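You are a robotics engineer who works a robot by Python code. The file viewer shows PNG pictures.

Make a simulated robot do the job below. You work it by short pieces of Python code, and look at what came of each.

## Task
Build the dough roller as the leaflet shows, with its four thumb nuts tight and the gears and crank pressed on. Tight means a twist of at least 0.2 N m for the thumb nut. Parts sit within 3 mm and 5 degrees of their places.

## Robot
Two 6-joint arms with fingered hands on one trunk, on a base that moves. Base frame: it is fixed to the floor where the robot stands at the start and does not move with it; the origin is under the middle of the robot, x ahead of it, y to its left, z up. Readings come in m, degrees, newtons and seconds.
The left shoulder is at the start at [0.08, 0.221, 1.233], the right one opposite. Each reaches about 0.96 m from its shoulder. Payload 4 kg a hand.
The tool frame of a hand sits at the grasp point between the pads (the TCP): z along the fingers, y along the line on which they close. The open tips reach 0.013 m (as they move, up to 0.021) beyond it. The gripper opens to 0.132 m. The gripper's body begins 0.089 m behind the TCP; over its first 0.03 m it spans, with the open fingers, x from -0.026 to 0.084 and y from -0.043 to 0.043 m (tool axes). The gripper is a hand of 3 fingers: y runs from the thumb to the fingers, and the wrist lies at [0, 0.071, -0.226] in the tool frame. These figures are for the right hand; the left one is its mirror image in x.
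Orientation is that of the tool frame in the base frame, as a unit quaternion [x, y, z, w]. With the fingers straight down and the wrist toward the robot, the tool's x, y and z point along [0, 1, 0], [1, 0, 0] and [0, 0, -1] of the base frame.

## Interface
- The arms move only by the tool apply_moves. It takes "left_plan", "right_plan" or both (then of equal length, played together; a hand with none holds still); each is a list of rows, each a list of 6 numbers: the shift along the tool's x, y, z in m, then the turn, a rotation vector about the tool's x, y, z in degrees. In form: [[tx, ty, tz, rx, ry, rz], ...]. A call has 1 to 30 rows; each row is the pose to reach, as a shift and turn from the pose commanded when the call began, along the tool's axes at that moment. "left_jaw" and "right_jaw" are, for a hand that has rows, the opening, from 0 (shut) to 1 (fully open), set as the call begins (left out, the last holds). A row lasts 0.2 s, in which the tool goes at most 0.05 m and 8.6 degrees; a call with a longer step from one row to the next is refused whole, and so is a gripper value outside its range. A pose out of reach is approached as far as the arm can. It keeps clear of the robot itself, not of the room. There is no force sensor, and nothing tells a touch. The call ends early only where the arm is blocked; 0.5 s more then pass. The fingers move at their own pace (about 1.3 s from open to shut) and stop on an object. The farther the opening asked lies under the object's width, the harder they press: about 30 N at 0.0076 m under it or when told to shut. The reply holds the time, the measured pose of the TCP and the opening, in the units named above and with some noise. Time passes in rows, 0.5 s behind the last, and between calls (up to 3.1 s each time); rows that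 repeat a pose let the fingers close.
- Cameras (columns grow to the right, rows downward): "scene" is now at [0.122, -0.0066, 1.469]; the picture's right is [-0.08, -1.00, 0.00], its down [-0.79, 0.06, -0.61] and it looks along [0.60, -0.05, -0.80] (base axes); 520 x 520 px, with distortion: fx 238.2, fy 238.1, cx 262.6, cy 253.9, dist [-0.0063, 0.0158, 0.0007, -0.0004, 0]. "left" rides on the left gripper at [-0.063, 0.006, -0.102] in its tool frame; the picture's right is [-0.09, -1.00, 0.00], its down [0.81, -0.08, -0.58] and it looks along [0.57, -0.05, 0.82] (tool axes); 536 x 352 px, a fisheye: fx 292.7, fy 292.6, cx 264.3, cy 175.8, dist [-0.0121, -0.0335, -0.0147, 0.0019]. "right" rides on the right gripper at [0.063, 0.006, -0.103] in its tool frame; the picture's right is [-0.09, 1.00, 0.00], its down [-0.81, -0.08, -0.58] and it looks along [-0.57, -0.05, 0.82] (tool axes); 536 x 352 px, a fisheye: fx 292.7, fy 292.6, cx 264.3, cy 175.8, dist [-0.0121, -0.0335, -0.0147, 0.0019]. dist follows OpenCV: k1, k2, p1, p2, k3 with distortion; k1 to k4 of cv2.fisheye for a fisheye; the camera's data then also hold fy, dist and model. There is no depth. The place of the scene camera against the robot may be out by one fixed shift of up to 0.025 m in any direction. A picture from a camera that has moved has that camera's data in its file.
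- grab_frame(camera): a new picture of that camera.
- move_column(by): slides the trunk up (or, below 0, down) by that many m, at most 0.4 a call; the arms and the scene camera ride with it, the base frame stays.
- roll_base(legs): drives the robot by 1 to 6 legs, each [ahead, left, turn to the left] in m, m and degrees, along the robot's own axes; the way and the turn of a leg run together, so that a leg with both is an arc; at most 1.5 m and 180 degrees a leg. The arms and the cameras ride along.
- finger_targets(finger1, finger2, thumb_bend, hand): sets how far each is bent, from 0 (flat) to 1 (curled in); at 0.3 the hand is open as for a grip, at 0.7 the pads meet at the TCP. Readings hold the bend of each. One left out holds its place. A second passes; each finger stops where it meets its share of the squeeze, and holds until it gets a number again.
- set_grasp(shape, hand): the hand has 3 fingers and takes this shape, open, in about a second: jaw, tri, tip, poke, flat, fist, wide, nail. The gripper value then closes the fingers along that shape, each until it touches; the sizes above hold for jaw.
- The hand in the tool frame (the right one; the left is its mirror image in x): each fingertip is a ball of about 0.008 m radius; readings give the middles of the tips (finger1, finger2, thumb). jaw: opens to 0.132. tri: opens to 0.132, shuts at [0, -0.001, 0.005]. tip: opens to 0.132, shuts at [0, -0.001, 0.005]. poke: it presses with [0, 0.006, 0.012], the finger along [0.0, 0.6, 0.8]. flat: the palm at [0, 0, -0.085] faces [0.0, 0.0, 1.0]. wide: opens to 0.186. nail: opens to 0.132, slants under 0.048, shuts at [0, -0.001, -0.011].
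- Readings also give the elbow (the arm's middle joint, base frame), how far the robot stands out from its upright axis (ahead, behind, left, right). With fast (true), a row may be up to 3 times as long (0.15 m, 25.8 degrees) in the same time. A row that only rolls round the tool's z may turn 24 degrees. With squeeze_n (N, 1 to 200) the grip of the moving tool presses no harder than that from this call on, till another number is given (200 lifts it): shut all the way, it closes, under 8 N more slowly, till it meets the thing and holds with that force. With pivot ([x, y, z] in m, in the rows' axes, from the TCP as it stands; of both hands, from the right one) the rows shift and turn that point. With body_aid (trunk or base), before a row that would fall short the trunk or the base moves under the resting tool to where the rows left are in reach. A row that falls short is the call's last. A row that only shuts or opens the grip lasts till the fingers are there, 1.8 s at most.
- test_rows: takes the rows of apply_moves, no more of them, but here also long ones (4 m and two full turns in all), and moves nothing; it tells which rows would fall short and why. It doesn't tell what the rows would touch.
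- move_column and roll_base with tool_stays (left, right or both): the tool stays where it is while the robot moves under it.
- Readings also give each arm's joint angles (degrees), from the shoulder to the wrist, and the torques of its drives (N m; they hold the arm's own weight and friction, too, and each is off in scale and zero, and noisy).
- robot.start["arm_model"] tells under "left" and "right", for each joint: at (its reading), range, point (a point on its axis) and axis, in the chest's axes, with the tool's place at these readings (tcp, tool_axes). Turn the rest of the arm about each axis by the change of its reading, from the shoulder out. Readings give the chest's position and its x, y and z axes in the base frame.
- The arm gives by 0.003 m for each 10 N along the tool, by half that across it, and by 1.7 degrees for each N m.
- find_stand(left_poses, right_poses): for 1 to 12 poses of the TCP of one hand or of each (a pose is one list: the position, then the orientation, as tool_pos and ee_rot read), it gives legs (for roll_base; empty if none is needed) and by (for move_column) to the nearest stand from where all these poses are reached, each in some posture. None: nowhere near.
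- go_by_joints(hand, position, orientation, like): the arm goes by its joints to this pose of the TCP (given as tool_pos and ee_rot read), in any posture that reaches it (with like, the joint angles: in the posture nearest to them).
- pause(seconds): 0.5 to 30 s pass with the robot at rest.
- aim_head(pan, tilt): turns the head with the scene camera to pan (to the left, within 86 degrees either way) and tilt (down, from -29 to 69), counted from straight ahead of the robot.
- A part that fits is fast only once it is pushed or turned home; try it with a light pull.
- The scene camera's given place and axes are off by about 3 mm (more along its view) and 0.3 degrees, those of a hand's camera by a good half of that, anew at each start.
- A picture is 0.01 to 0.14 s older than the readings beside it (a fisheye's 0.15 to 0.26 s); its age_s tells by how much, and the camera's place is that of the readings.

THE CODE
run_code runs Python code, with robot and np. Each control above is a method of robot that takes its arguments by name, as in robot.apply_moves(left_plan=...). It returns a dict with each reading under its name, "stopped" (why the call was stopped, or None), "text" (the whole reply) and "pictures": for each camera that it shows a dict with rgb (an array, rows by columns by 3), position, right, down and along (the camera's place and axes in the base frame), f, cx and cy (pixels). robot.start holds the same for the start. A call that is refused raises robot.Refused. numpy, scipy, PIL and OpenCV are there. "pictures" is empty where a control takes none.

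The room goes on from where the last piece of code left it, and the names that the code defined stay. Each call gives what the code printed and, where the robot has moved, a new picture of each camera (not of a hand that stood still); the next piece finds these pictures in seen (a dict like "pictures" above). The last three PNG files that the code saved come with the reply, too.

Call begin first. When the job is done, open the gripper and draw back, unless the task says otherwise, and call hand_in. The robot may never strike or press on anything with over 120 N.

Request:
begin()

```text
The code runs in /workdir/runs/start0.
time_s: 0.0
left_tool_pos: [0.2827, 0.4279, 0.6731]
left_ee_rot: [0.685, 0.685, 0.247, -0.004]
left_finger_gap: 0.1318
left_shape: jaw
left_bend: [0.3, 0.3, 0.3]
left_fingertips: [[-0.0113, 0.0743, 0.0043], [0.0121, 0.0739, 0.0049], [0.0011, -0.0749, 0.0039]]
left_joint angles: [33.2, -23.5, 0.0, 123.3, -27.5, -106.0, -32.3]
left_joint torques: [0.18, 1.31, 0.12, 7.68, -0.33, 0.04, 0.08]
left_elbow: [-0.0135, 0.1566, 0.8732]
right_tool_pos: [0.2616, -0.2176, 1.2805]
right_ee_rot: [0.707, 0.707, -0.001, 0.0]
right_finger_gap: 0.1321
right_shape: jaw
right_bend: [0.3, 0.3, 0.3]
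right_fingertips: [[0.0122, 0.0739, 0.0049], [-0.0117, 0.0737, 0.0045], [0.0001, -0.0752, 0.0045]]
right_joint angles: [-0.8, 76.9, 0.0, 130.5, -0.5, 112.6, 0.4]
right_joint torques: [0.38, 13.94, 0.12, -1.57, -0.08, -0.46, -0.11]
right_elbow: [0.4537, -0.2161, 1.1825]
trunk travel left (down, up): [-0.486, 0.354]
robot x, y, heading: [0.0011, 0.0012, 0.2]
stands out: [0.525, 0.29, 0.447, 0.293]
chest position: [0.0017, 0.0003, 1.2327]
chest axes: [[1.0, 0.0, -0.0018], [0.0, 1.0, -0.0001], [0.0018, 0.0001, 1.0]]
head pan, tilt: [-4.3, 52.6]
at 0 s; pictures: scene, right, left
```

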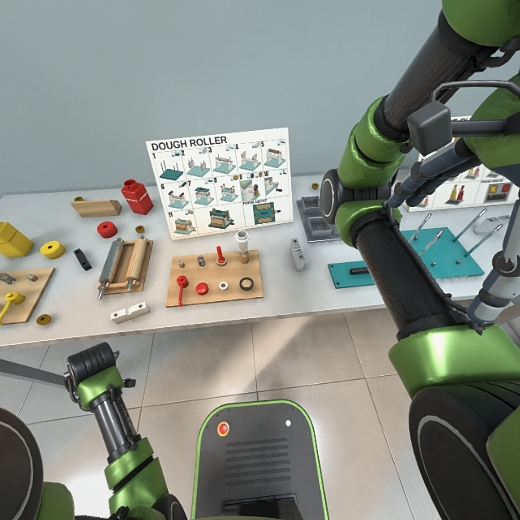

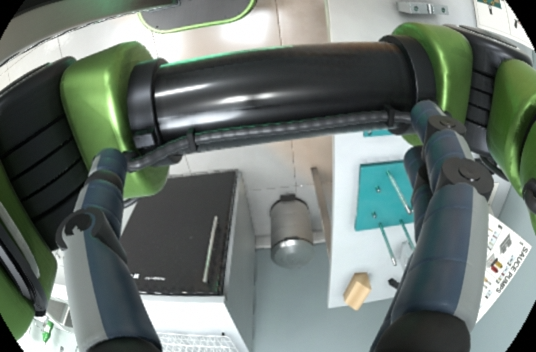

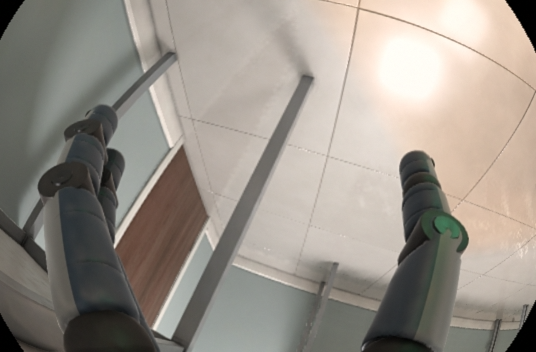

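```python
import numpy as np, cv2, json, time
from PIL import Image
print(robot.start.keys())
for k,v in robot.start.items():
    if k not in('pictures','text'): print(k, v)
for k,v in robot.start['pictures'].items():
    print(k,{a:(b if a!='rgb' else b.shape) for a,b in v.items()})
im=robot.start['pictures']['scene']['rgb']
Image.fromarray(im[100:360,0:520]).resize((1560,780),Image.LANCZOS).save('a.png')
print([m for m in dir(robot) if not m.startswith('_')])
```

```text
dict_keys(['stopped', 'text', 'time_s', 'left_tool_pos', 'left_ee_rot', 'left_finger_gap', 'left_shape', 'left_bend', 'left_fingertips', 'left_joint angles', 'left_joint torques', 'left_elbow', 'right_tool_pos', 'right_ee_rot', 'right_finger_gap', 'right_shape', 'right_bend', 'right_fingertips', 'right_joint angles', 'right_joint torques', 'right_elbow', 'trunk travel left (down, up)', 'robot x, y, heading', 'stands out', 'chest position', 'chest axes', 'head pan, tilt', 'pictures', 'arm_model'])
stopped None
time_s 0.0
left_tool_pos [0.2827, 0.4279, 0.6731]
left_ee_rot [0.685, 0.685, 0.247, -0.004]
left_finger_gap 0.1318
left_shape jaw
left_bend [0.3, 0.3, 0.3]
left_fingertips [[-0.0113, 0.0743, 0.0043], [0.0121, 0.0739, 0.0049], [0.0011, -0.0749, 0.0039]]
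left_joint angles [33.2, -23.5, 0.0, 123.3, -27.5, -106.0, -32.3]
left_joint torques [0.18, 1.31, 0.12, 7.68, -0.33, 0.04, 0.08]
left_elbow [-0.0135, 0.1566, 0.8732]
right_tool_pos [0.2616, -0.2176, 1.2805]
right_ee_rot [0.707, 0.707, -0.001, 0.0]
right_finger_gap 0.1321
right_shape jaw
right_bend [0.3, 0.3, 0.3]
right_fingertips [[0.0122, 0.0739, 0.0049], [-0.0117, 0.0737, 0.0045], [0.0001, -0.0752, 0.0045]]
right_joint angles [-0.8, 76.9, 0.0, 130.5, -0.5, 112.6, 0.4]
right_joint torques [0.38, 13.94, 0.12, -1.57, -0.08, -0.46, -0.11]
right_elbow [0.4537, -0.2161, 1.1825]
trunk travel left (down, up) [-0.486, 0.354]
robot x, y, heading [0.0011, 0.0012, 0.2]
stands out [0.525, 0.29, 0.447, 0.293]
chest position [0.0017, 0.0003, 1.2327]
chest axes [[1.0, 0.0, -0.0018], [0.0, 1.0, -0.0001], [0.0018, 0.0001, 1.0]]
head pan, tilt [-4.3, 52.6]
arm_model {'left': {'at': [33.2, -23.46, 0.0, 123.35, -27.48, -105.96, -32.29], 'range': [[-107.0, 107.0], [-66.0, 124.0], [0.0, 0.0], [2.0, 147.0], [-164.0, 164.0], [-115.0, 115.0], [-172.0, 172.0]], 'point': [[0.0776, 0.2207, 0.1039], [0.0778, 0.2207, 0.0003], [0.0405, 0.1962, -0.103], [-0.0173, 0.1581, -0.359], [0.0784, 0.2207, -0.3774], [0.27, 0.3461, -0.3371], [0.2458, 0.3673, -0.3993]], 'axis': [[-0.0018, -0.0001, 1.0], [0.5476, -0.8367, 0.0009], [0.0, 0.0, 0.0], [0.5476, -0.8367, 0.0009], [-0.824, -0.5394, -0.1732], [0.5529, -0.6989, -0.4536], [0.3455, -0.3031, 0.8881]], 'slides': [False, False, False, False, False, False, False], 'tcp': [0.2797, 0.4281, -0.5587], 'tool_axes': [[-0.0624, 0.9369, 0.344], [0.9394, -0.0613, 0.3374], [0.3372, 0.3442, -0.8763]]}, 'right': {'at': [-0.77, 76.87, 0.0, 130.52, -0.53, 112.65, 0.39], 'range': [[-107.0, 107.0], [-66.0, 124.0], [0.0, 0.0], [2.0, 147.0], [-164.0, 164.0], [-115.0, 115.0], [-172.0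, 172.0]], 'point': [[0.0776, -0.221, 0.1039], [0.0778, -0.2209, 0.0003], [0.1874, -0.2195, -0.0251], [0.4517, -0.2159, -0.0473], [0.4348, -0.2162, 0.0673], [0.3274, -0.2176, 0.2736], [0.2826, -0.2176, 0.2199]], 'axis': [[0.0018, 0.0001, -1.0], [0.0134, -0.9999, -0.0001], [0.0, 0.0, 0.0], [0.0134, -0.9999, -0.0001], [-0.4617, -0.0063, 0.887], [0.0052, -1.0, -0.0044], [-0.6408, 0.0, -0.7677]], 'slides': [False, False, False, False, False, False, False], 'tcp': [0.2573, -0.2176, 0.0478], 'tool_axes': [[0.0, 1.0, 0.0], [1.0, 0.0, 0.0026], [0.0026, 0.0, -1.0]]}}
scene {'position': array([ 0.122 , -0.0066,  1.469 ]), 'right': array([-7.580e-02, -9.971e-01,  2.000e-04]), 'down': array([-0.7933,  0.0602, -0.6058]), 'along': array([ 0.6041, -0.0461, -0.7956]), 'f': 238.2, 'cx': 262.6, 'cy': 253.9, 'fy': 238.1, 'dist': array([-0.0063,  0.0158,  0.0007, -0.0004,  0.    ]), 'model': 'radial', 'age_s': 0.035, 'rgb': (520, 520, 3)}
right {'position': array([ 0.2681, -0.1546,  1.382 ]), 'right': array([ 9.956e-01, -9.390e-02, -1.000e-04]), 'down': array([-0.0768, -0.8144,  0.5752]), 'along': array([-0.054 , -0.5727, -0.818 ]), 'f': 292.7, 'cx': 264.3, 'cy': 175.8, 'fy': 292.6, 'dist': array([-0.0121, -0.0335, -0.0147,  0.0019]), 'model': 'fisheye', 'age_s': 0.198, 'rgb': (352, 536, 3)}
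left {'position': array([0.2577, 0.3338, 0.7436]), 'right': array([-0.9304, -0.0245, -0.3657]), 'down': array([-0.3135,  0.5701,  0.7594]), 'along': array([ 0.1899,  0.8213, -0.5381]), 'f': 292.7, 'cx': 264.3, 'cy': 175.8, 'fy': 292.6, 'dist': array([-0.0121, -0.0335, -0.0147,  0.0019]), 'model': 'fisheye', 'age_s': 0.164, 'rgb': (352, 536, 3)}
['Refused', 'start']
at 0 s; pictures: a.png
```

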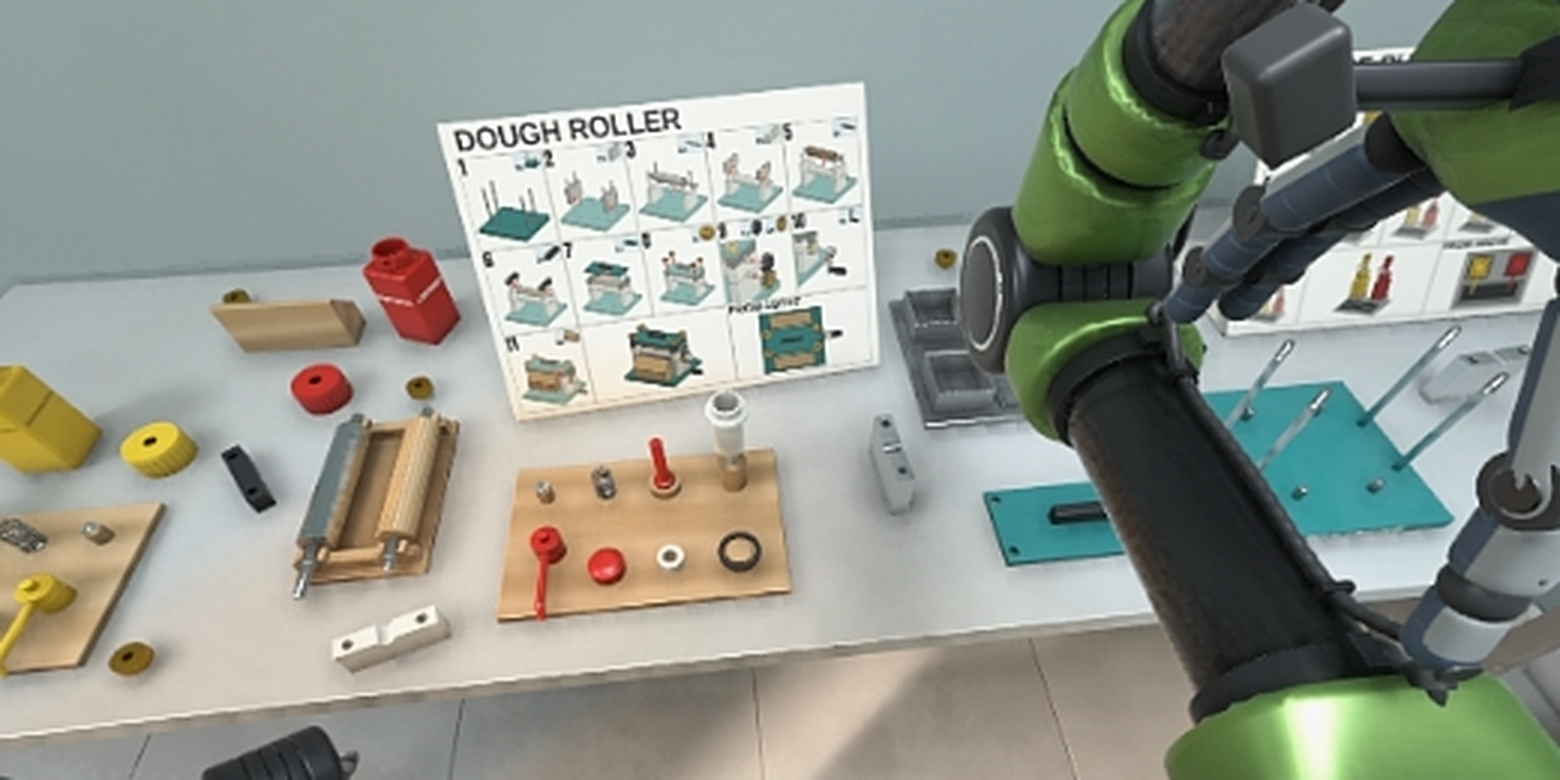

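```python
from scipy.spatial.transform import Rotation as Rot
from scipy.optimize import least_squares
np.set_printoptions(precision=4,suppress=True,linewidth=150)
S={'r':robot.start}
def upd(r):
    if r.get('stopped'): print('STOPPED:',r['stopped'])
    if 'left_tool_pos' in r: S['r']=r
    return r
def pose(h):
    r=S['r']; return np.array(r[h+'_tool_pos']),Rot.from_quat(r[h+'_ee_rot']).as_matrix()
def ray(p,u,v):
    K=np.array([[p['f'],0,p['cx']],[0,p['fy'],p['cy']],[0,0,1.]])
    pt=np.array([[[u,v]]],float)
    if p['model']=='fisheye': n=cv2.fisheye.undistortPoints(pt,K,np.array(p['dist']))[0,0]
    else: n=cv2.undistortPoints(pt,K,np.array(p['dist']))[0,0]
    d=n[0]*p['right']+n[1]*p['down']+p['along']
    return np.array(p['position']),d/np.linalg.norm(d)
def onz(p,u,v,z):
    o,d=ray(p,u,v); return o+d*(z-o[2])/d[2]
def proj(p,X):
    X=np.atleast_2d(np.array(X,float))-p['position']
    c=np.stack([X@p['right'],X@p['down'],X@p['along']],1)
    K=np.array([[p['f'],0,p['cx']],[0,p['fy'],p['cy']],[0,0,1.]])
    if p['model']=='fisheye':
        r=np.hypot(c[:,0],c[:,1]); th=np.arctan2(r,c[:,2]); k=p['dist']
        td=th*(1+k[0]*th**2+k[1]*th**4+k[2]*th**6+k[3]*th**8); s=td/np.maximum(r,1e-12)
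        return np.stack([p['f']*c[:,0]*s+p['cx'],p['fy']*c[:,1]*s+p['cy']],1)
    return cv2.projectPoints(c,np.zeros(3),np.zeros(3),K,np.array(p['dist']))[0][:,0]
def tri(obs):
    A=np.zeros((3,3));b=np.zeros(3)
    for p,u,v in obs:
        o,d=ray(p,u,v);M=np.eye(3)-np.outer(d,d);A+=M;b+=M@o
    X=np.linalg.solve(A,b)
    return X,[np.round(proj(p,X)[0]-[u,v],1) for p,u,v in obs]
def grab(c):
    r=robot.grab_frame(camera=c); return r['pictures'][c]
def crop(p,x0,y0,x1,y1,s=4,name='a.png',grid=True):
    from PIL import ImageDraw
    im=p['rgb'] if isinstance(p,dict) else p
    I=Image.fromarray(im[y0:y1,x0:x1]).resize((int((x1-x0)*s),int((y1-y0)*s)),Image.BICUBIC)
    if grid:
        D=ImageDraw.Draw(I); st=10 if s>=5 else 20
        for x in range((x0//st+1)*st,x1,st):
            X=(x-x0+.5)*s; D.line([(X,0),(X,6)],fill=(255,0,0)); D.text((X-8,7),str(x),fill=(255,0,0))
        for y in range((y0//st+1)*st,y1,st):
            Y=(y-y0+.5)*s; D.line([(0,Y),(6,Y)],fill=(255,0,0)); D.text((8,Y-5),str(y),fill=(255,0,0))
    if name: I.save(name)
    return I
P={}
r=upd(robot.aim_head(pan=45,tilt=45)); print(r['text']); print(r['pictures'].keys())
P['s1']=grab('scene')
r=upd(robot.aim_head(pan=-50,tilt=45))
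P['s2']=grab('scene')
Image.fromarray(np.hstack([P['s1']['rgb'],P['s2']['rgb']])).resize((1872,936),Image.LANCZOS).save('a.png')
```

```text
time_s: 1.6
left_tool_pos: [0.2824, 0.4281, 0.6726]
left_ee_rot: [0.685, 0.685, 0.247, -0.004]
left_finger_gap: 0.1318
left_shape: jaw
left_bend: [0.3, 0.3, 0.3]
left_fingertips: [[-0.0113, 0.0743, 0.0043], [0.0121, 0.0739, 0.0049], [0.0011, -0.0749, 0.0039]]
left_joint angles: [33.2, -23.5, 0.0, 123.3, -27.5, -105.9, -32.3]
left_joint torques: [0.2, 1.37, 0.11, 7.73, -0.32, 0.02, 0.08]
left_elbow: [-0.0135, 0.1566, 0.8732]
right_tool_pos: [0.2619, -0.2173, 1.2802]
right_ee_rot: [0.707, 0.707, -0.001, 0.0]
right_finger_gap: 0.1321
right_shape: jaw
right_bend: [0.3, 0.3, 0.3]
right_fingertips: [[0.0122, 0.0739, 0.0049], [-0.0117, 0.0737, 0.0045], [0.0001, -0.0752, 0.0045]]
right_joint angles: [-0.8, 76.8, 0.0, 130.5, -0.6, 112.7, 0.4]
right_joint torques: [0.36, 14.15, 0.16, -1.64, -0.12, -0.46, -0.14]
right_elbow: [0.4546, -0.2143, 1.1863]
trunk travel left (down, up): [-0.486, 0.354]
robot x, y, heading: [0.0011, 0.0012, 0.2]
stands out: [0.525, 0.29, 0.447, 0.293]
chest position: [0.0017, 0.0004, 1.2327]
chest axes: [[1.0, 0.0, -0.0018], [0.0, 1.0, -0.0001], [0.0018, 0.0001, 1.0]]
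head pan, tilt: [44.9, 45.1]
dict_keys([])
at 4 s; pictures: scene, a.png
```

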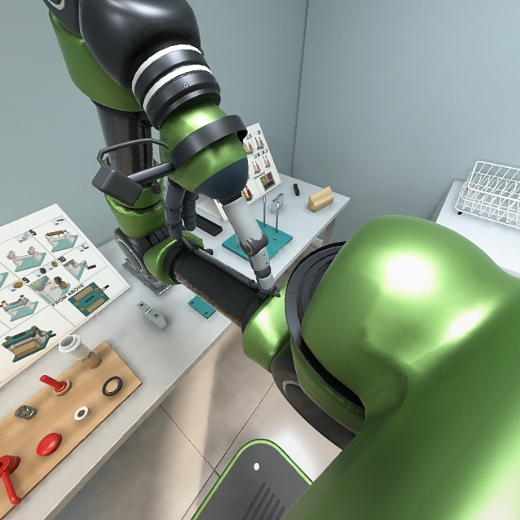

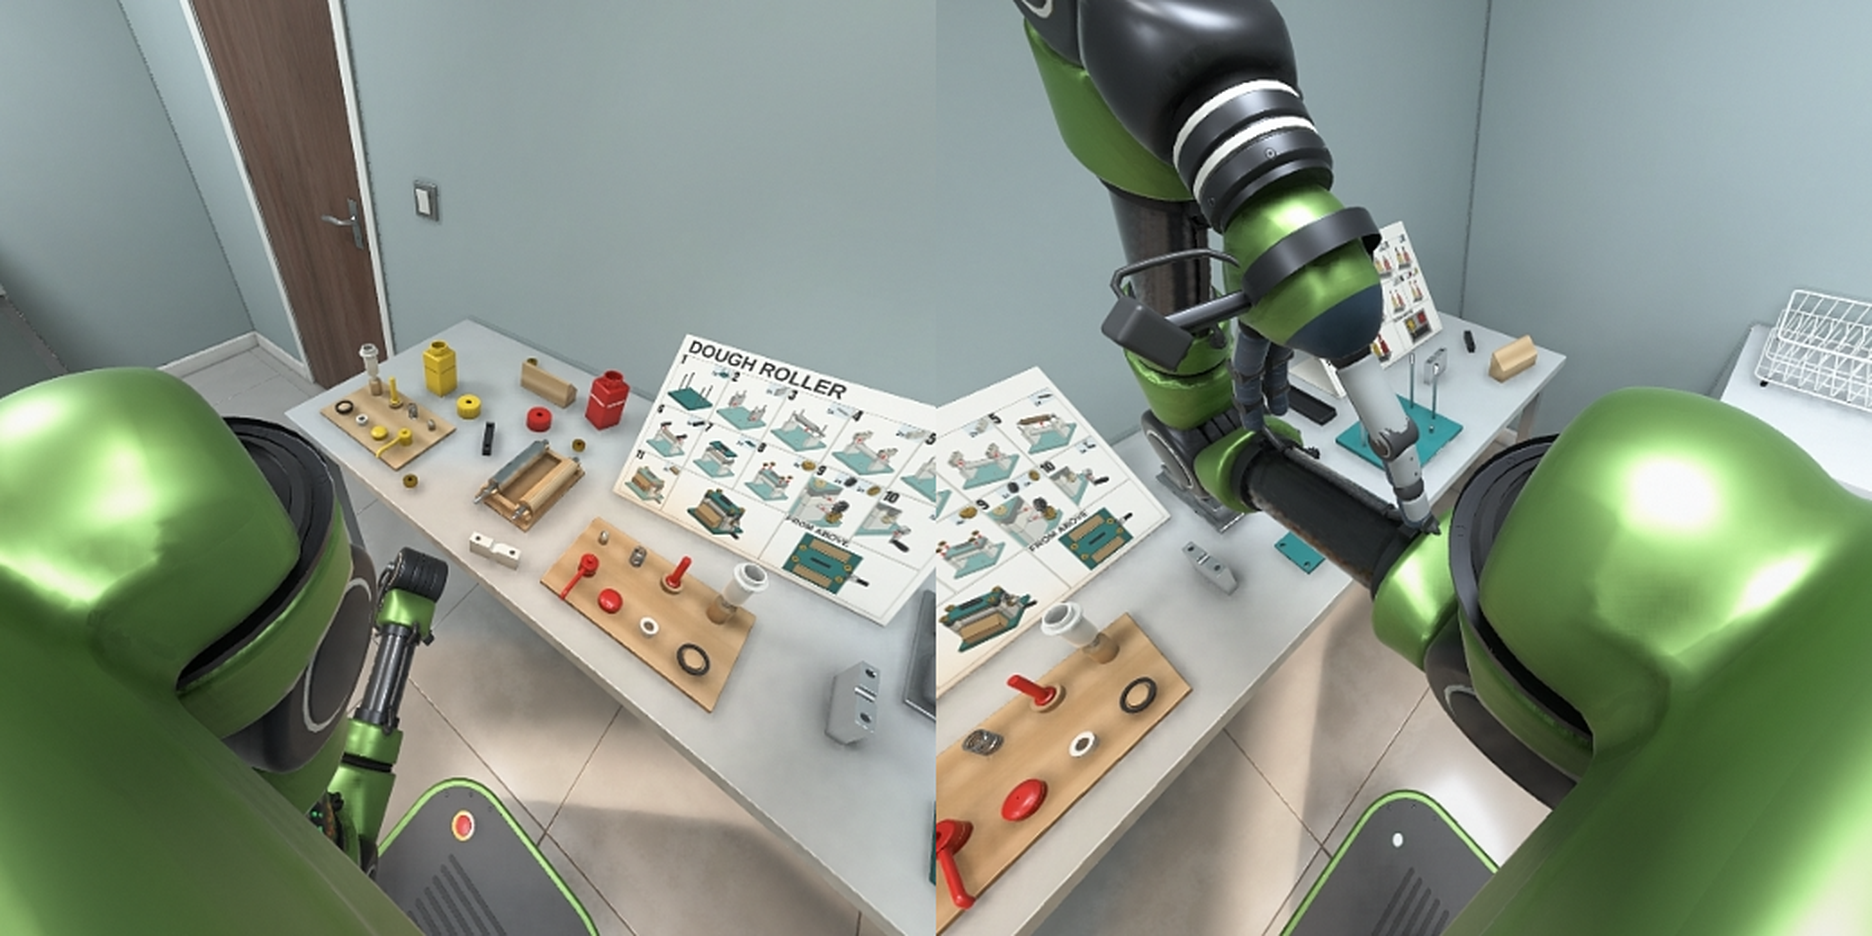

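```python
AM=robot.start['arm_model']
JI=[0,1,3,4,5,6]
def fk_chest(h,q,allp=False):
    m=AM[h]; R=np.eye(3); t=np.zeros(3); pts=[]
    for i in range(7):
        p=np.array(m['point'][i]); a=np.array(m['axis'][i]); pts.append(R@p+t)
        if np.linalg.norm(a)<.1: continue
        Ri=Rot.from_rotvec(a/np.linalg.norm(a)*np.radians(q[i]-m['at'][i])).as_matrix()
        t=t+R@(p-Ri@p); R=R@Ri
    T=np.array(m['tool_axes']).T
    U,_,Vt=np.linalg.svd(T); T=U@Vt
    if allp: return R@np.array(m['tcp'])+t,R@T,np.array(pts)
    return R@np.array(m['tcp'])+t,R@T
def chest():
    r=S['r']; return np.array(r['chest position']),np.array(r['chest axes']).T
def fk(h,q,ch=None,allp=False):
    c,C=ch or chest(); o=fk_chest(h,q,True)
    if allp: return c+C@o[0],C@o[1],c+o[2]@C.T
    return c+C@o[0],C@o[1]
for h in('left','right'):
    p,R,pts=fk(h,S['r'][h+'_joint angles'],allp=True); p0,R0=pose(h); print(p-p0,np.degrees(Rot.from_matrix(R@R0.T).as_rotvec())); print(pts)
def ik(h,p,R,q0,ch=None):
    rg=np.array(AM[h]['range'])[JI]
    def f(x):
        q=np.zeros(7);q[JI]=x; pp,RR=fk(h,q,ch)
        return np.r_[(pp-p),0.3*Rot.from_matrix(RR@R.T).as_rotvec()]
    x0=np.clip(np.array(q0)[JI],rg[:,0]+.5,rg[:,1]-.5)
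    s=least_squares(f,x0,bounds=(rg[:,0],rg[:,1]),x_scale=50,max_nfev=60)
    q=np.zeros(7);q[JI]=s.x
    return q,np.linalg.norm(s.fun)
def ikall(h,p,R,ch=None,n=16):
    rg=np.array(AM[h]['range']); rs=np.random.RandomState(0); out=[]
    for i in range(n):
        q,e=ik(h,p,R,rg[:,0]+rs.rand(7)*(rg[:,1]-rg[:,0]),ch)
        if e<1e-3 and not any(np.abs(q-o).max()<3 for o in out): out.append(q)
    return out
RD=np.array([[0,1,0],[1,0,0],[0,0,-1.]]).T
def Rz(a): return Rot.from_euler('z',a,degrees=True).as_matrix()
def Ry(a): return Rot.from_euler('y',a,degrees=True).as_matrix()
def Rx(a): return Rot.from_euler('x',a,degrees=True).as_matrix()
for p in ([.45,-.25,.95],[.55,-.25,.85],[.65,-.25,.85],[.55,-.25,1.05]):
    for yaw in (-90,0,90,180):
        print(p,yaw,[np.round(q).tolist() for q in ikall('right',np.array(p),Rz(yaw)@RD)])
```

```text
[-0.0023  0.0001  0.0004] [ 0.0048 -0.1128 -0.0449]
[[ 0.0795  0.221   1.3364]
 [ 0.0795  0.221   1.2328]
 [ 0.042   0.1965  1.1296]
 [-0.0165  0.1582  0.8738]
 [ 0.0792  0.2208  0.855 ]
 [ 0.2709  0.3462  0.8946]
 [ 0.2466  0.3675  0.8325]]
[-0.0023  0.0002 -0.0003] [ 0.0542 -0.087   0.0488]
[[ 0.0795 -0.2207  1.3365]
 [ 0.0795 -0.2206  1.2329]
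 [ 0.1891 -0.2191  1.2073]
 [ 0.4533 -0.2154  1.1848]
 [ 0.4368 -0.2157  1.2995]
 [ 0.3301 -0.2171  1.5061]
 [ 0.2852 -0.2172  1.4525]]
[0.45, -0.25, 0.95] -90 []
[0.45, -0.25, 0.95] 0 []
[0.45, -0.25, 0.95] 90 []
[0.45, -0.25, 0.95] 180 []
[0.55, -0.25, 0.85] -90 []
[0.55, -0.25, 0.85] 0 []
[0.55, -0.25, 0.85] 90 []
[0.55, -0.25, 0.85] 180 []
[0.65, -0.25, 0.85] -90 []
[0.65, -0.25, 0.85] 0 []
[0.65, -0.25, 0.85] 90 [[-4.0, 36.0, 0.0, 81.0, 136.0, 113.0, 74.0], [-4.0, 36.0, 0.0, 81.0, -44.0, -113.0, -106.0]]
[0.65, -0.25, 0.85] 180 []
[0.55, -0.25, 1.05] -90 []
[0.55, -0.25, 1.05] 0 []
[0.55, -0.25, 1.05] 90 []
[0.55, -0.25, 1.05] 180 []
at 4 s; pictures: none, as the robot has not moved
```

```python
def _rotax(a,deg): return Rot.from_rotvec(a*np.radians(deg)).as_matrix()
def _sub1(a,u,v):
    u=u-a*(a@u); v=v-a*(a@v); return np.degrees(np.arctan2(a@np.cross(u,v),u@v))
def _sub2(a1,a2,u,v):
    # R(a1,t1)R(a2,t2)u=v
    c=a1@a2; al=(c*(a2@u)-a1@v)/(c*c-1); be=(c*(a1@v)-a2@u)/(c*c-1); x=np.cross(a1,a2)
    g2=(u@u-al*al-be*be-2*al*be*c)/(x@x)
    if g2<0: return []
    out=[]
    for g in (np.sqrt(g2),-np.sqrt(g2)):
        z=al*a1+be*a2+g*x; out.append((_sub1(a1,z,v),_sub1(a2,u,z)))
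    return out
def wrap(a): return (a+180)%360-180
def ika(h,p,R,ch=None,lim=True):
    m=AM[h]; c,C=ch or chest(); p=C.T@(np.array(p)-c); R=C.T@R
    A=[np.array(a)/max(np.linalg.norm(a),1e-9) for a in m['axis']]; Pt=np.array(m['point']); T=np.array(m['tool_axes']).T
    U,_,Vt=np.linalg.svd(T); T=U@Vt
    w0=Pt[5]; wt=T.T@(w0-np.array(m['tcp'])); w=p+R@wt; sh=Pt[1]; el=Pt[3]
    d=np.linalg.norm(w-sh); l1=np.linalg.norm(el-sh); l2=np.linalg.norm(w0-el)
    cs=(l1*l1+l2*l2-d*d)/(2*l1*l2)
    if abs(cs)>1: return []
    t0=_sub1(A[3],w0-el,sh-el); out=[]
    rg=np.array(m['range'])
    for sg in (1,-1):
        t4=wrap(t0+sg*np.degrees(np.arccos(cs)))
        w1=el+_rotax(A[3],t4)@(w0-el)
        for t1,t2 in _sub2(A[0],A[1],w1-sh,w-sh):
            R3=_rotax(A[0],t1)@_rotax(A[1],t2)@_rotax(A[3],t4)
            Rw=R3.T@R@T.T
            for t5,t6 in _sub2(A[4],A[5],A[6],Rw@A[6]):
                R56=_rotax(A[4],t5)@_rotax(A[5],t6); v=np.cross(A[6],[.3,.5,.8])
                t7=_sub1(A[6],v,R56.T@Rw@v)
                q=wrap(np.array(m['at'])+[t1,t2,0,t4,t5,t6,t7])
                mg=np.minimum(q-rg[:,0],rg[:,1]-q)[JI].min()
                if mg>0 or not lim: out.append((q,mg))
    return sorted(out,key=lambda x:-x[1])
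print(ika('right',*pose('right')))
for dz in (0,.2,.35):
  ch=(np.array([0,0,1.233+dz]),np.eye(3))
  for p in ([.4,-.22,.8],[.5,-.22,.8],[.6,-.22,.8],[.7,-.22,.8],[.5,-.22,.95],[.6,-.22,.95]):
    s=''
    for yaw in range(0,360,15):
        o=ika('right',np.array(p),Rz(yaw)@RD,ch); s+=' %3d'%(o[0][1]) if o else '   .'
    print(dz,p,s)
```

```text
[(array([ -0.781 ,  76.7676,   0.    , 130.0343,  -0.4782, 113.1108,   0.4622]), np.float64(1.8891992557593653))]
0 [0.4, -0.22, 0.8]    .   .   .   .   .   .   .   .   8  12  10   7   .   7  10  12   8   .   .   .   .   .   .   .
0 [0.5, -0.22, 0.8]    .   .   .   .   .   .   .   3  11  18  20   6   .   6  20  18  11   3   .   .   .   .   .   .
0 [0.6, -0.22, 0.8]    .   .   .   .   .   .   1   9  16  23  21   7   .   6  21  23  16   9   1   .   .   .   .   .
0 [0.7, -0.22, 0.8]    .   .   .   .   .   4  10  18  25  32  23   8   .   8  23  32  25  18  10   4   .   .   .   .
0 [0.5, -0.22, 0.95]    .   .   .   .   .   .   .   .   .   .   0   1   .   1   0   .   .   .   .   .   .   .   .   .
0 [0.6, -0.22, 0.95]    .   .   .   .   .   .   .   .   0   5   8   2   .   2   8   5   0   .   .   .   .   .   .   .
0.2 [0.4, -0.22, 0.8]    .   .   .   .   .   7  16  25  35  41  37  16   .  16  37  40  35  25  16   7   .   .   .   .
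0.2 [0.5, -0.22, 0.8]    .   .   .   .   3  10  19  28  37  47  34  14   .  14  34  47  37  28  19  11   3   .   .   .
0.2 [0.6, -0.22, 0.8]    9   8   8   9  13  19  26  34  42  51  35  14   .  14  34  51  42  34  26  19  13   9   8   8
0.2 [0.7, -0.22, 0.8]    .   .   .   .   .   .   .   .  21  34  40  17   .  17  40  34  22   .   .   .   .   .   .   .
0.2 [0.5, -0.22, 0.95]    .   .   .   .   .   .   0   9  17  25  23   8   .   8  23  25  18   9   0   .   .   .   .   .
0.2 [0.6, -0.22, 0.95]    .   .   .   .   .   .   6  14  22  30  24   8   .   8  24  30  22  14   6   .   .   .   .   .
0.35 [0.4, -0.22, 0.8]   13  14  16  19  23  29  36  45  55  57  55  30   .  30  55  57  55  45  37  29  23  19  16  14
0.35 [0.5, -0.22, 0.8]    .   .   .   .   .  26  35  42  48  52  55  29   .  28  54  52  48  42  35  26   .   .   .   .
0.35 [0.6, -0.22, 0.8]    .   .   .   .   .   .   .   .   .   .   .  18   .  18   .   .   .   .   .   .   .   .   .   .
0.35 [0.7, -0.22, 0.8]    .   .   .   .   .   .   .   .   .   .   .   .   .   .   .   .   .   .   .   .   .   .   .   .
0.35 [0.5, -0.22, 0.95]    .   .   .   .   3  10  19  28  37  47  34  14   .  14  34  47  37  28  19  11   3   .   .   .
0.35 [0.6, -0.22, 0.95]    9   8   8   9  13  19  26  34  42  51  35  14   .  14  34  51  42  34  26  19  13   9   8   8
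at 4 s; pictures: none, as the robot has not moved
```

```python
r=upd(robot.aim_head(pan=0,tilt=50))
P['s3']=grab('scene')
r=upd(robot.move_column(by=0.3))
P['s4']=grab('scene')
print(r['text'])
Image.fromarray(np.hstack([P['s3']['rgb'],P['s4']['rgb']])).resize((1872,936),Image.LANCZOS).save('a.png')
```

```text
time_s: 9.5
left_tool_pos: [0.2829, 0.4284, 0.9728]
left_ee_rot: [0.685, 0.685, 0.246, -0.004]
left_finger_gap: 0.1318
left_shape: jaw
left_bend: [0.3, 0.3, 0.3]
left_fingertips: [[-0.0113, 0.0743, 0.0043], [0.0121, 0.0739, 0.0049], [0.0011, -0.0749, 0.0039]]
left_joint angles: [33.3, -23.5, 0.0, 123.2, -27.5, -105.9, -32.3]
left_joint torques: [0.4, 0.89, 0.1, 7.66, -0.34, 0.08, 0.07]
left_elbow: [-0.0149, 0.159, 1.1753]
right_tool_pos: [0.2621, -0.2188, 1.5812]
right_ee_rot: [0.707, 0.707, -0.001, 0.0]
right_finger_gap: 0.1321
right_shape: jaw
right_bend: [0.3, 0.3, 0.3]
right_fingertips: [[0.0122, 0.0739, 0.0049], [-0.0117, 0.0737, 0.0045], [0.0001, -0.0752, 0.0045]]
right_joint angles: [-0.8, 76.8, 0.0, 130.6, -0.5, 112.6, 0.4]
right_joint torques: [0.19, 14.44, 0.37, -1.84, -0.18, -0.54, -0.13]
right_elbow: [0.4548, -0.2147, 1.4854]
trunk travel left (down, up): [-0.786, 0.054]
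robot x, y, heading: [0.0011, 0.0012, 0.2]
stands out: [0.525, 0.29, 0.448, 0.293]
chest position: [0.0033, -0.0003, 1.5337]
chest axes: [[1.0, 0.0, -0.0019], [0.0, 1.0, -0.0001], [0.0019, 0.0001, 1.0]]
head pan, tilt: [-0.1, 50.1]
at 10 s; pictures: scene, right, left, a.png
```

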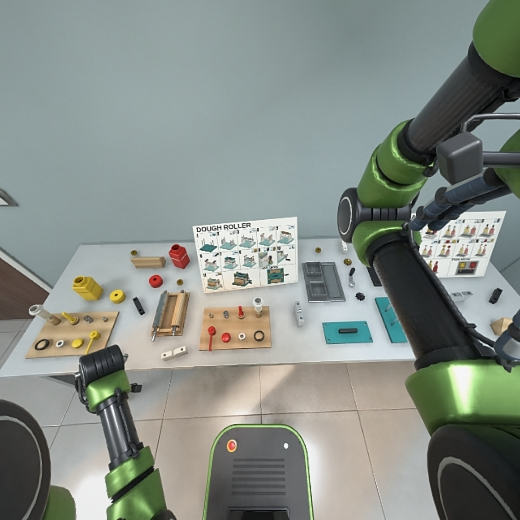

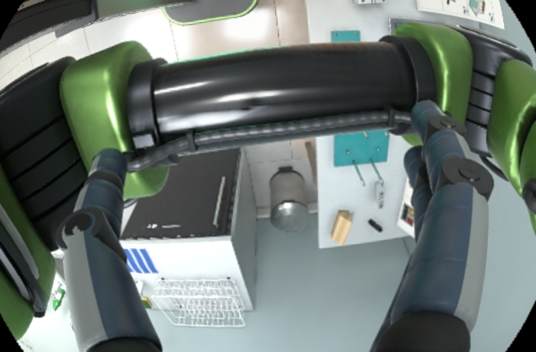

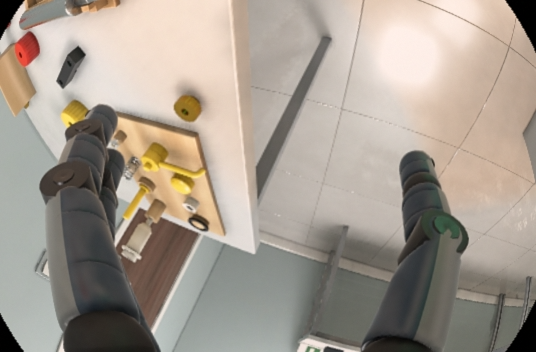

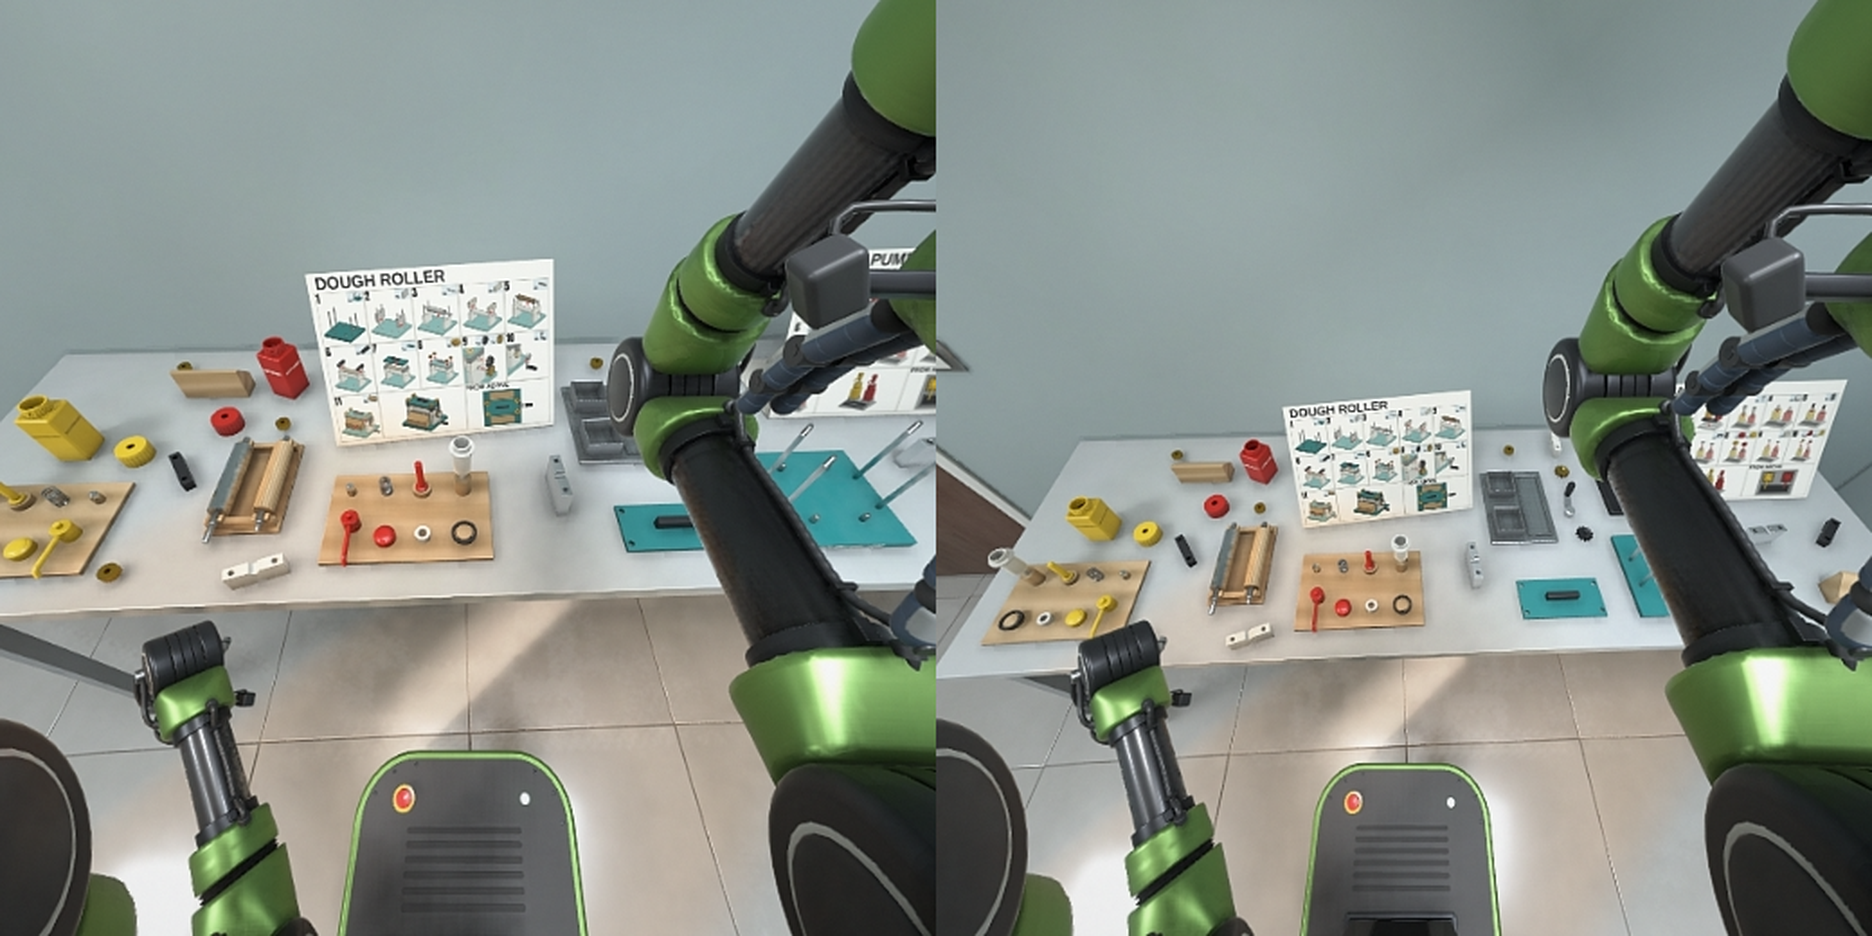

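```python
k=1/1.8
def t2(a,b): return tri([(P['s3'],a[0]*k-.2,a[1]*k-.2),(P['s4'],(b[0]-936)*k-.2,b[1]*k-.2)])
for n,a,b in [('board FL',(318,565),(1294,631)),('board FR',(495,559),(1425,626)),('tbl back left',(68,354),(1083,440)),('leaf TL',(305,275),(1282,406)),('leaf TR',(554,260),(1472,391)),('leaf BL',(337,445),(1303,527)),('leaf BR',(553,425),(1472,509)),('teal FL',(624,551),(1520,619))]:
    print(n,*t2(a,b))
```

```text
board FL [0.4176 0.2355 0.868 ] [array([-0.2,  0.1]), array([ 0.1, -0.1])]
board FR [ 0.4258 -0.0337  0.8712] [array([-0.1, -0. ]), array([0.1, 0. ])]
tbl back left [0.9566 0.9376 0.8565] [array([ 0.5, -0.2]), array([-0.4,  0.2])]
leaf TL [0.8226 0.2808 1.117 ] [array([ 0.1, -0. ]), array([-0.1,  0. ])]
leaf TR [ 0.868  -0.1434  1.1206] [array([0.3, 0. ]), array([-0.3, -0. ])]
leaf BL [0.6645 0.257  0.8645] [array([-0.,  0.]), array([0., 0.])]
leaf BR [ 0.714  -0.1582  0.8671] [array([0., 0.]), array([-0., -0.])]
teal FL [ 0.4381 -0.2321  0.8741] [array([-0.4, -0.2]), array([0.3, 0.2])]
at 10 s; pictures: none, as the robot has not moved
```

```python
CMD={}
def sync(h=None):
    for k in ([h] if h else ['left','right']): CMD[k]=pose(k)
sync()
def qs(h): return np.array(S['r'][h+'_joint angles'])
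def ang(Ra,Rb): return np.degrees(np.linalg.norm(Rot.from_matrix(Ra.T@Rb).as_rotvec()))
def interp(a,b,step=0.04,astep=7):
    n=max(1,int(np.ceil(max(np.linalg.norm(b[0]-a[0])/step,ang(a[1],b[1])/astep)-1e-9)))
    rv=Rot.from_matrix(a[1].T@b[1]).as_rotvec()
    return [(a[0]+(b[0]-a[0])*i/n,a[1]@Rot.from_rotvec(rv*i/n).as_matrix()) for i in range(1,n+1)]
def rows_of(h,poses):
    p0,R0=CMD[h]
    return [list(map(float,np.r_[R0.T@(p-p0),np.degrees(Rot.from_matrix(R0.T@R).as_rotvec())])) for p,R in poses]
def track(h,poses,ch=None,q=None):
    q=qs(h) if q is None else q; mn=999
    for i,(p,R) in enumerate(poses):
        o=ika(h,p,R,ch)
        if not o: return None,i
        qq,mg=min(o,key=lambda x:np.abs(x[0]-q).max())
        if np.abs(qq-q).max()>45: return None,i
        q=qq; mn=min(mn,mg)
    return q,mn
def play(h,poses,jaw=None,check=True,**kw):
    if check:
        q,m=track(h,poses)
        if q is None: raise Exception('not reachable at row %d of %d'%(m,len(poses)))
    r=None
    while poses:
        n=1
        while n<min(30,len(poses)) and ang(CMD[h][1],poses[n][1])<170: n+=1
        ch,poses=poses[:n],poses[n:]
        a={h+'_plan':rows_of(h,ch)}
        if jaw is not None: a[h+'_jaw']=float(jaw); jaw=None
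        r=upd(robot.apply_moves(**a,**kw))
        if r['stopped']: print(r['text'][:600]); sync(h); raise Exception('stopped')
        CMD[h]=ch[-1]
    return r
def err(h):
    p,R=pose(h); return np.round((p-CMD[h][0])*1000,1),np.round(np.degrees(Rot.from_matrix(R@CMD[h][1].T).as_rotvec()),2)
def mv(h,p=None,R=None,jaw=None,step=0.04,astep=7,hold=0,**kw):
    p=CMD[h][0] if p is None else np.array(p,float); R=CMD[h][1] if R is None else R
    return play(h,interp(CMD[h],(p,R),step,astep)+[(p,R)]*hold,jaw,**kw)
def dm(h,d,**kw): return mv(h,CMD[h][0]+np.array(d,float),**kw)
def gj(h,p,R,like=None):
    a=dict(hand=h,position=list(map(float,p)),orientation=list(map(float,Rot.from_matrix(R).as_quat())))
    if like is not None: a['like']=list(map(float,like))
    r=upd(robot.go_by_joints(**a)); CMD[h]=(np.array(p,float),R)
    if r['stopped']: sync(h)
    return r
def st(h):
    r=S['r']; print(h,'t',r['time_s'],'pos',r[h+'_tool_pos'],'err',*err(h),'gap',r[h+'_finger_gap'],'q',r[h+'_joint angles'])
CAMT={}
for h in('left','right'):
    c=robot.start['pictures'][h]; p=np.array(robot.start[h+'_tool_pos']); R=Rot.from_quat(robot.start[h+'_ee_rot']).as_matrix()
    M=np.stack([c['right'],c['down'],c['along']],1); U,_,Vt=np.linalg.svd(R.T@M)
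    CAMT[h]=(R.T@(c['position']-p),U@Vt); print(h,CAMT[h])
def campose(h,pos,along,right):
    a=np.array(along,float);a/=np.linalg.norm(a); x=np.array(right,float);x-=a*(a@x);x/=np.linalg.norm(x)
    M=np.stack([x,np.cross(a,x),a],1); R=M@CAMT[h][1].T
    return np.array(pos)-R@CAMT[h][0],R
TL=np.array([0.8226,0.2808,1.117]);TR=np.array([0.868,-0.1434,1.1206]);BL=np.array([0.6645,0.257,0.8645]);BR=np.array([0.714,-0.1582,0.8671])
ex=(TR-TL+BR-BL)/2; ey=(BL-TL+BR-TR)/2; nn=np.cross(ex,ey); nn/=np.linalg.norm(nn); print(ex,ey,nn)
p,R=campose('right',TL+ex*.5+ey*.5-nn*.33,nn,-ex); print(p,R,ika('right',p,R))
p,R=campose('right',TL+ex*.5+ey*.5-nn*.33,nn,ex); print(p,R,ika('right',p,R))
p,R=campose('left',TL+ex*.5+ey*.5-nn*.33,nn,-ex); print(p,R,ika('left',p,R))
p,R=campose('left',TL+ex*.5+ey*.5-nn*.33,nn,ex); print(p,R,ika('left',p,R))
```

```text
left (array([-0.0624,  0.0057, -0.1026]), array([[-0.092 ,  0.8146,  0.5727],
       [-0.9958, -0.0768, -0.0507],
       [ 0.0027, -0.575 ,  0.8182]]))
right (array([ 0.0629,  0.0064, -0.1016]), array([[-0.0939, -0.8152, -0.5715],
       [ 0.9956, -0.0776, -0.0529],
       [-0.0012, -0.574 ,  0.8189]]))
[ 0.0474 -0.4197  0.0031] [-0.1561 -0.0193 -0.253 ] [ 0.8444  0.0916 -0.5278]
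[0.5871 0.041  1.0976] [[-0.899  -0.1971  0.391 ]
 [-0.199   0.9793  0.0362]
 [-0.39   -0.0453 -0.9197]] [(array([ -38.6789,   23.9245,    0.    ,   88.5041,  -50.4598, -107.3208,  -72.9239]), np.float64(7.6792118917845755)), (array([-38.6789,  23.9245,   0.    ,  88.5041, 129.5348, 107.3209, 107.0749]), np.float64(7.679055099818015))]
[0.5939 0.043  1.1088] [[-0.0661  0.1078  0.992 ]
 [ 0.0944 -0.989   0.1138]
 [ 0.9933  0.1011  0.0552]] [(array([-29.6165,  -5.5793,   0.    ,  92.9615,  94.1977, -16.7385, -11.2642]), np.float64(54.0385296748949)), (array([-29.6165,  -5.5793,   0.    ,  92.9615, -85.8219,  16.7387, 168.7547]), np.float64(3.245325691224707))]
[0.5869 0.0418 1.0963] [[ 0.9206  0.0288  0.3894]
 [ 0.0144 -0.9991  0.04  ]
 [ 0.3902 -0.0312 -0.9202]] [(array([ -31.5912,   20.319 ,    0.    ,   94.0383,  -51.2883, -112.7206,  -70.3193]), np.float64(2.2793916767921587)), (array([-31.5912,  20.319 ,   0.    ,  94.0383, 128.7109, 112.7287, 109.6845]), np.float64(2.271290503825014))]
[0.595  0.0424 1.1095] [[ 0.0466 -0.1144  0.9923]
 [ 0.0905  0.9898  0.1099]
 [-0.9948  0.0847  0.0565]] [(array([-25.2351, -10.0351,   0.    ,  97.1277, 105.2553,  -8.5748, -21.3293]), np.float64(49.872278967980606)), (array([-25.2351, -10.0351,   0.    ,  97.1277, -74.7911,   8.5829, 158.7173]), np.float64(13.282746662717045))]
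at 10 s; pictures: none, as the robot has not moved
```

```python
pL,RL=campose('right',TL+ex*.5+ey*.5-nn*.33,nn,-ex)
R0=Ry(-35)@Rz(100)@RD
p0=np.array([.55,-.2,1.17]); o=ika('right',p0,R0); print(o)
q=[x for x,m in o if x[5]>0][0]
q0=qs('right')
for t in np.linspace(0,1,6): print(fk('right',q0+(q-q0)*t)[0])
r=gj('right',p0,R0,q); st('right')
```

```text
[(array([-15.4151,   2.3013,   0.    , 126.9601, -48.9765, -95.1996, -91.8684]), np.float64(19.800359191011808)), (array([-15.4151,   2.3013,   0.    , 126.9601, 131.0183,  95.1998,  88.1316]), np.float64(19.800202399045247))]
[ 0.2604 -0.2179  1.5806]
[ 0.2897 -0.3105  1.5531]
[ 0.3775 -0.3705  1.5198]
[ 0.488  -0.368   1.4422]
[ 0.5603 -0.3021  1.3149]
[ 0.55   -0.2001  1.17  ]
right t 13.6 pos [0.5513, -0.2, 1.17] err [1.3 0.  0. ] [-0.32  0.14 -0.11] gap 0.1321 q [-15.4, 2.6, 0.0, 126.8, 130.9, 95.3, 87.9]
at 14 s; pictures: scene, right
```

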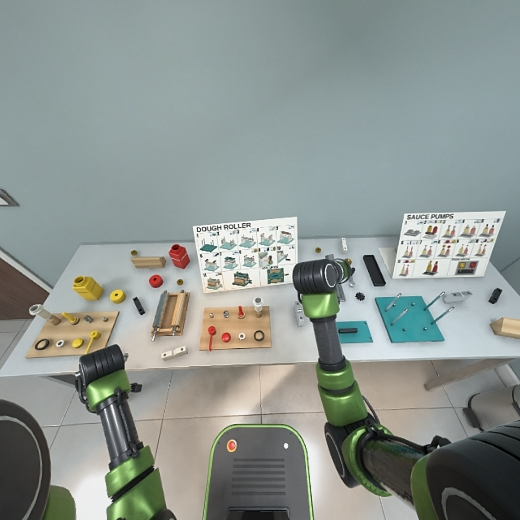

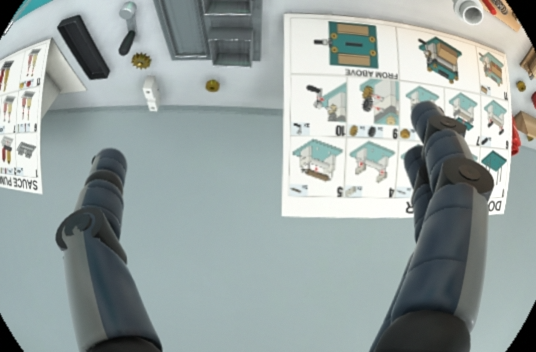

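```python
def rectify(p,O,e1,e2,W,H):
    u,v=np.meshgrid((np.arange(W)+.5)/W,(np.arange(H)+.5)/H)
    X=O+u.reshape(-1,1)*e1+v.reshape(-1,1)*e2
    m=proj(p,X).reshape(H,W,2).astype(np.float32)
    return cv2.remap(p['rgb'],m[...,0],m[...,1],cv2.INTER_CUBIC)
def still(c):
    robot.pause(seconds=0.5); return grab(c)
LV={}
def leafview(u,v,d=0.18,pitch=36):
    a=np.array([np.cos(np.radians(pitch)),0.1*np.cos(np.radians(pitch)),-np.sin(np.radians(pitch))]); a/=np.linalg.norm(a)
    return campose('right',TL+ex*u+ey*v-a*d,a,-ex)
for u in (.8,.5,.2):
  for v,pi in ((.27,30),(.55,33),(.85,42)):
    p,R=leafview(u,v,.18,pi); tips=[p+R@np.array(t) for t in ([0,.075,.013],[0,-.075,.013])]
    print(u,v,p,[round(float(-(t-TL)@nn),3) for t in tips],[(np.round(q).tolist(),round(m)) for q,m in ika('right',p,R)][:1])
```

```text
0.8 0.27 [ 0.763  -0.0664  1.0756] [0.053, 0.046] [([-21.0, 40.0, 0.0, 58.0, -47.0, -83.0, -72.0], 32)]
0.8 0.55 [ 0.7206 -0.0716  1.0077] [0.054, 0.047] [([-21.0, 34.0, 0.0, 58.0, -46.0, -82.0, -69.0], 33)]
0.8 0.85 [ 0.6788 -0.0769  0.9399] [0.056, 0.047] [([-21.0, 34.0, 0.0, 48.0, -44.0, -81.0, -69.0], 34)]
0.5 0.27 [0.7488 0.0596 1.0747] [0.053, 0.046] [([-31.0, 51.0, 0.0, 37.0, -49.0, -85.0, -57.0], 30)]
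0.5 0.55 [0.7064 0.0543 1.0067] [0.054, 0.047] [([-33.0, 45.0, 0.0, 37.0, -48.0, -84.0, -55.0], 31)]
0.5 0.85 [0.6645 0.049  0.939 ] [0.056, 0.047] []
0.2 0.27 [0.7345 0.1855 1.0738] [0.053, 0.046] []
0.2 0.55 [0.6922 0.1802 1.0058] [0.054, 0.047] []
0.2 0.85 [0.6503 0.1749 0.9381] [0.056, 0.047] []
at 14 s; pictures: none, as the robot has not moved
```

```python
R0L=Ry(-35)@Rz(-100)@RD; p0L=np.array([.55,.42,1.17]); o=ika('left',p0L,R0L); print(o)
q=[x for x,m in o if x[5]<0][0]; q0=qs('left')
for t in np.linspace(0,1,6): print(fk('left',q0+(q-q0)*t)[0])
sync('left'); dm('left',[0.0,0,.08])
r=gj('left',p0L,R0L,q); st('left')
for u,v,pi in ((.8,.27,30),(.8,.55,33),(.8,.85,42),(.5,.55,33),(.5,.27,30)):
    p,R=leafview(u,v,.18,pi); mv('right',p,R); LV[u,v]=still('right')
mv('right',p0+[0,0.05,0],R0)
def lrect(k,u0,u1,v0,v1,s=3600):
    return rectify(LV[k],TL+ex*u0+ey*v0,ex*(u1-u0),ey*(v1-v0),int(s*.42*(u1-u0)),int(s*.3*(v1-v0)))
Image.fromarray(np.vstack([lrect((.8,.27),.56,1.02,.08,.45),lrect((.8,.55),.56,1.02,.38,.75),lrect((.8,.85),.56,1.02,.65,1.02)])).save('a.png')
Image.fromarray(np.vstack([lrect((.5,.27),.27,.73,.08,.45),lrect((.5,.55),.27,.73,.38,.75)])).save('b.png')
```

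```text
[(array([  21.381 ,    4.1521,    0.    ,  124.8424,  -23.8913,  -77.9561, -114.5018]), np.float64(22.15756266968225)), (array([ 21.381 ,   4.1521,   0.    , 124.8424, 156.1052,  77.9642,  65.5034]), np.float64(7.8947893669755445))]
[0.2821 0.4289 0.9736]
[0.3539 0.4315 1.0026]
[0.4156 0.4288 1.0383]
[0.4676 0.4242 1.0783]
[0.5117 0.4207 1.1219]
[0.55 0.42 1.17]
Traceback (most recent call last):
  File "code10", line 5, in <module>
    sync('left'); dm('left',[0.0,0,.08])
                  ~~^^^^^^^^^^^^^^^^^^^^
  File "code7", line 44, in dm
    def dm(h,d,**kw): return mv(h,CMD[h][0]+np.array(d,float),**kw)
                             ~~^^^^^^^^^^^^^^^^^^^^^^^^^^^^^^^^^^^^
  File "code7", line 43, in mv
    return play(h,interp(CMD[h],(p,R),step,astep)+[(p,R)]*hold,jaw,**kw)
  File "code7", line 27, in play
    if q is None: raise Exception('not reachable at row %d of %d'%(m,len(poses)))
                  ^^^^^^^^^^^^^^^^^^^^^^^^^^^^^^^^^^^^^^^^^^^^^^^^^^^^^^^^^^^^^^^
Exception: not reachable at row 1 of 2
at 14 s; pictures: none, as the robot has not moved
```

```python
r=gj('left',p0L,R0L,q); st('left')
for u,v,pi in ((.8,.27,30),(.8,.55,33),(.8,.85,42),(.5,.55,33),(.5,.27,30)):
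    p,R=leafview(u,v,.18,pi); mv('right',p,R); LV[u,v]=still('right')
mv('right',p0+[0,0.05,0],R0)
def lrect(k,u0,u1,v0,v1,s=4800):
    return rectify(LV[k],TL+ex*u0+ey*v0,ex*(u1-u0),ey*(v1-v0),int(round(s*.42*(u1-u0))),int(s*.3*(v1-v0)))
Image.fromarray(np.vstack([lrect((.8,.27),.56,1.02,.08,.45),lrect((.8,.55),.56,1.02,.38,.75),lrect((.8,.85),.56,1.02,.65,1.02)])).save('a.png')
Image.fromarray(np.vstack([lrect((.5,.27),.27,.73,.08,.45),lrect((.5,.55),.27,.73,.38,.75)])).save('b.png')
```

```text
left t 16.8 pos [0.5506, 0.42, 1.1705] err [0.6 0.  0.5] [-0.24  0.08 -0.06] gap 0.1318 q [21.5, 4.0, 0.0, 125.1, -23.7, -78.2, -114.6]
at 29 s; pictures: scene, right, left, a.png, b.png
```

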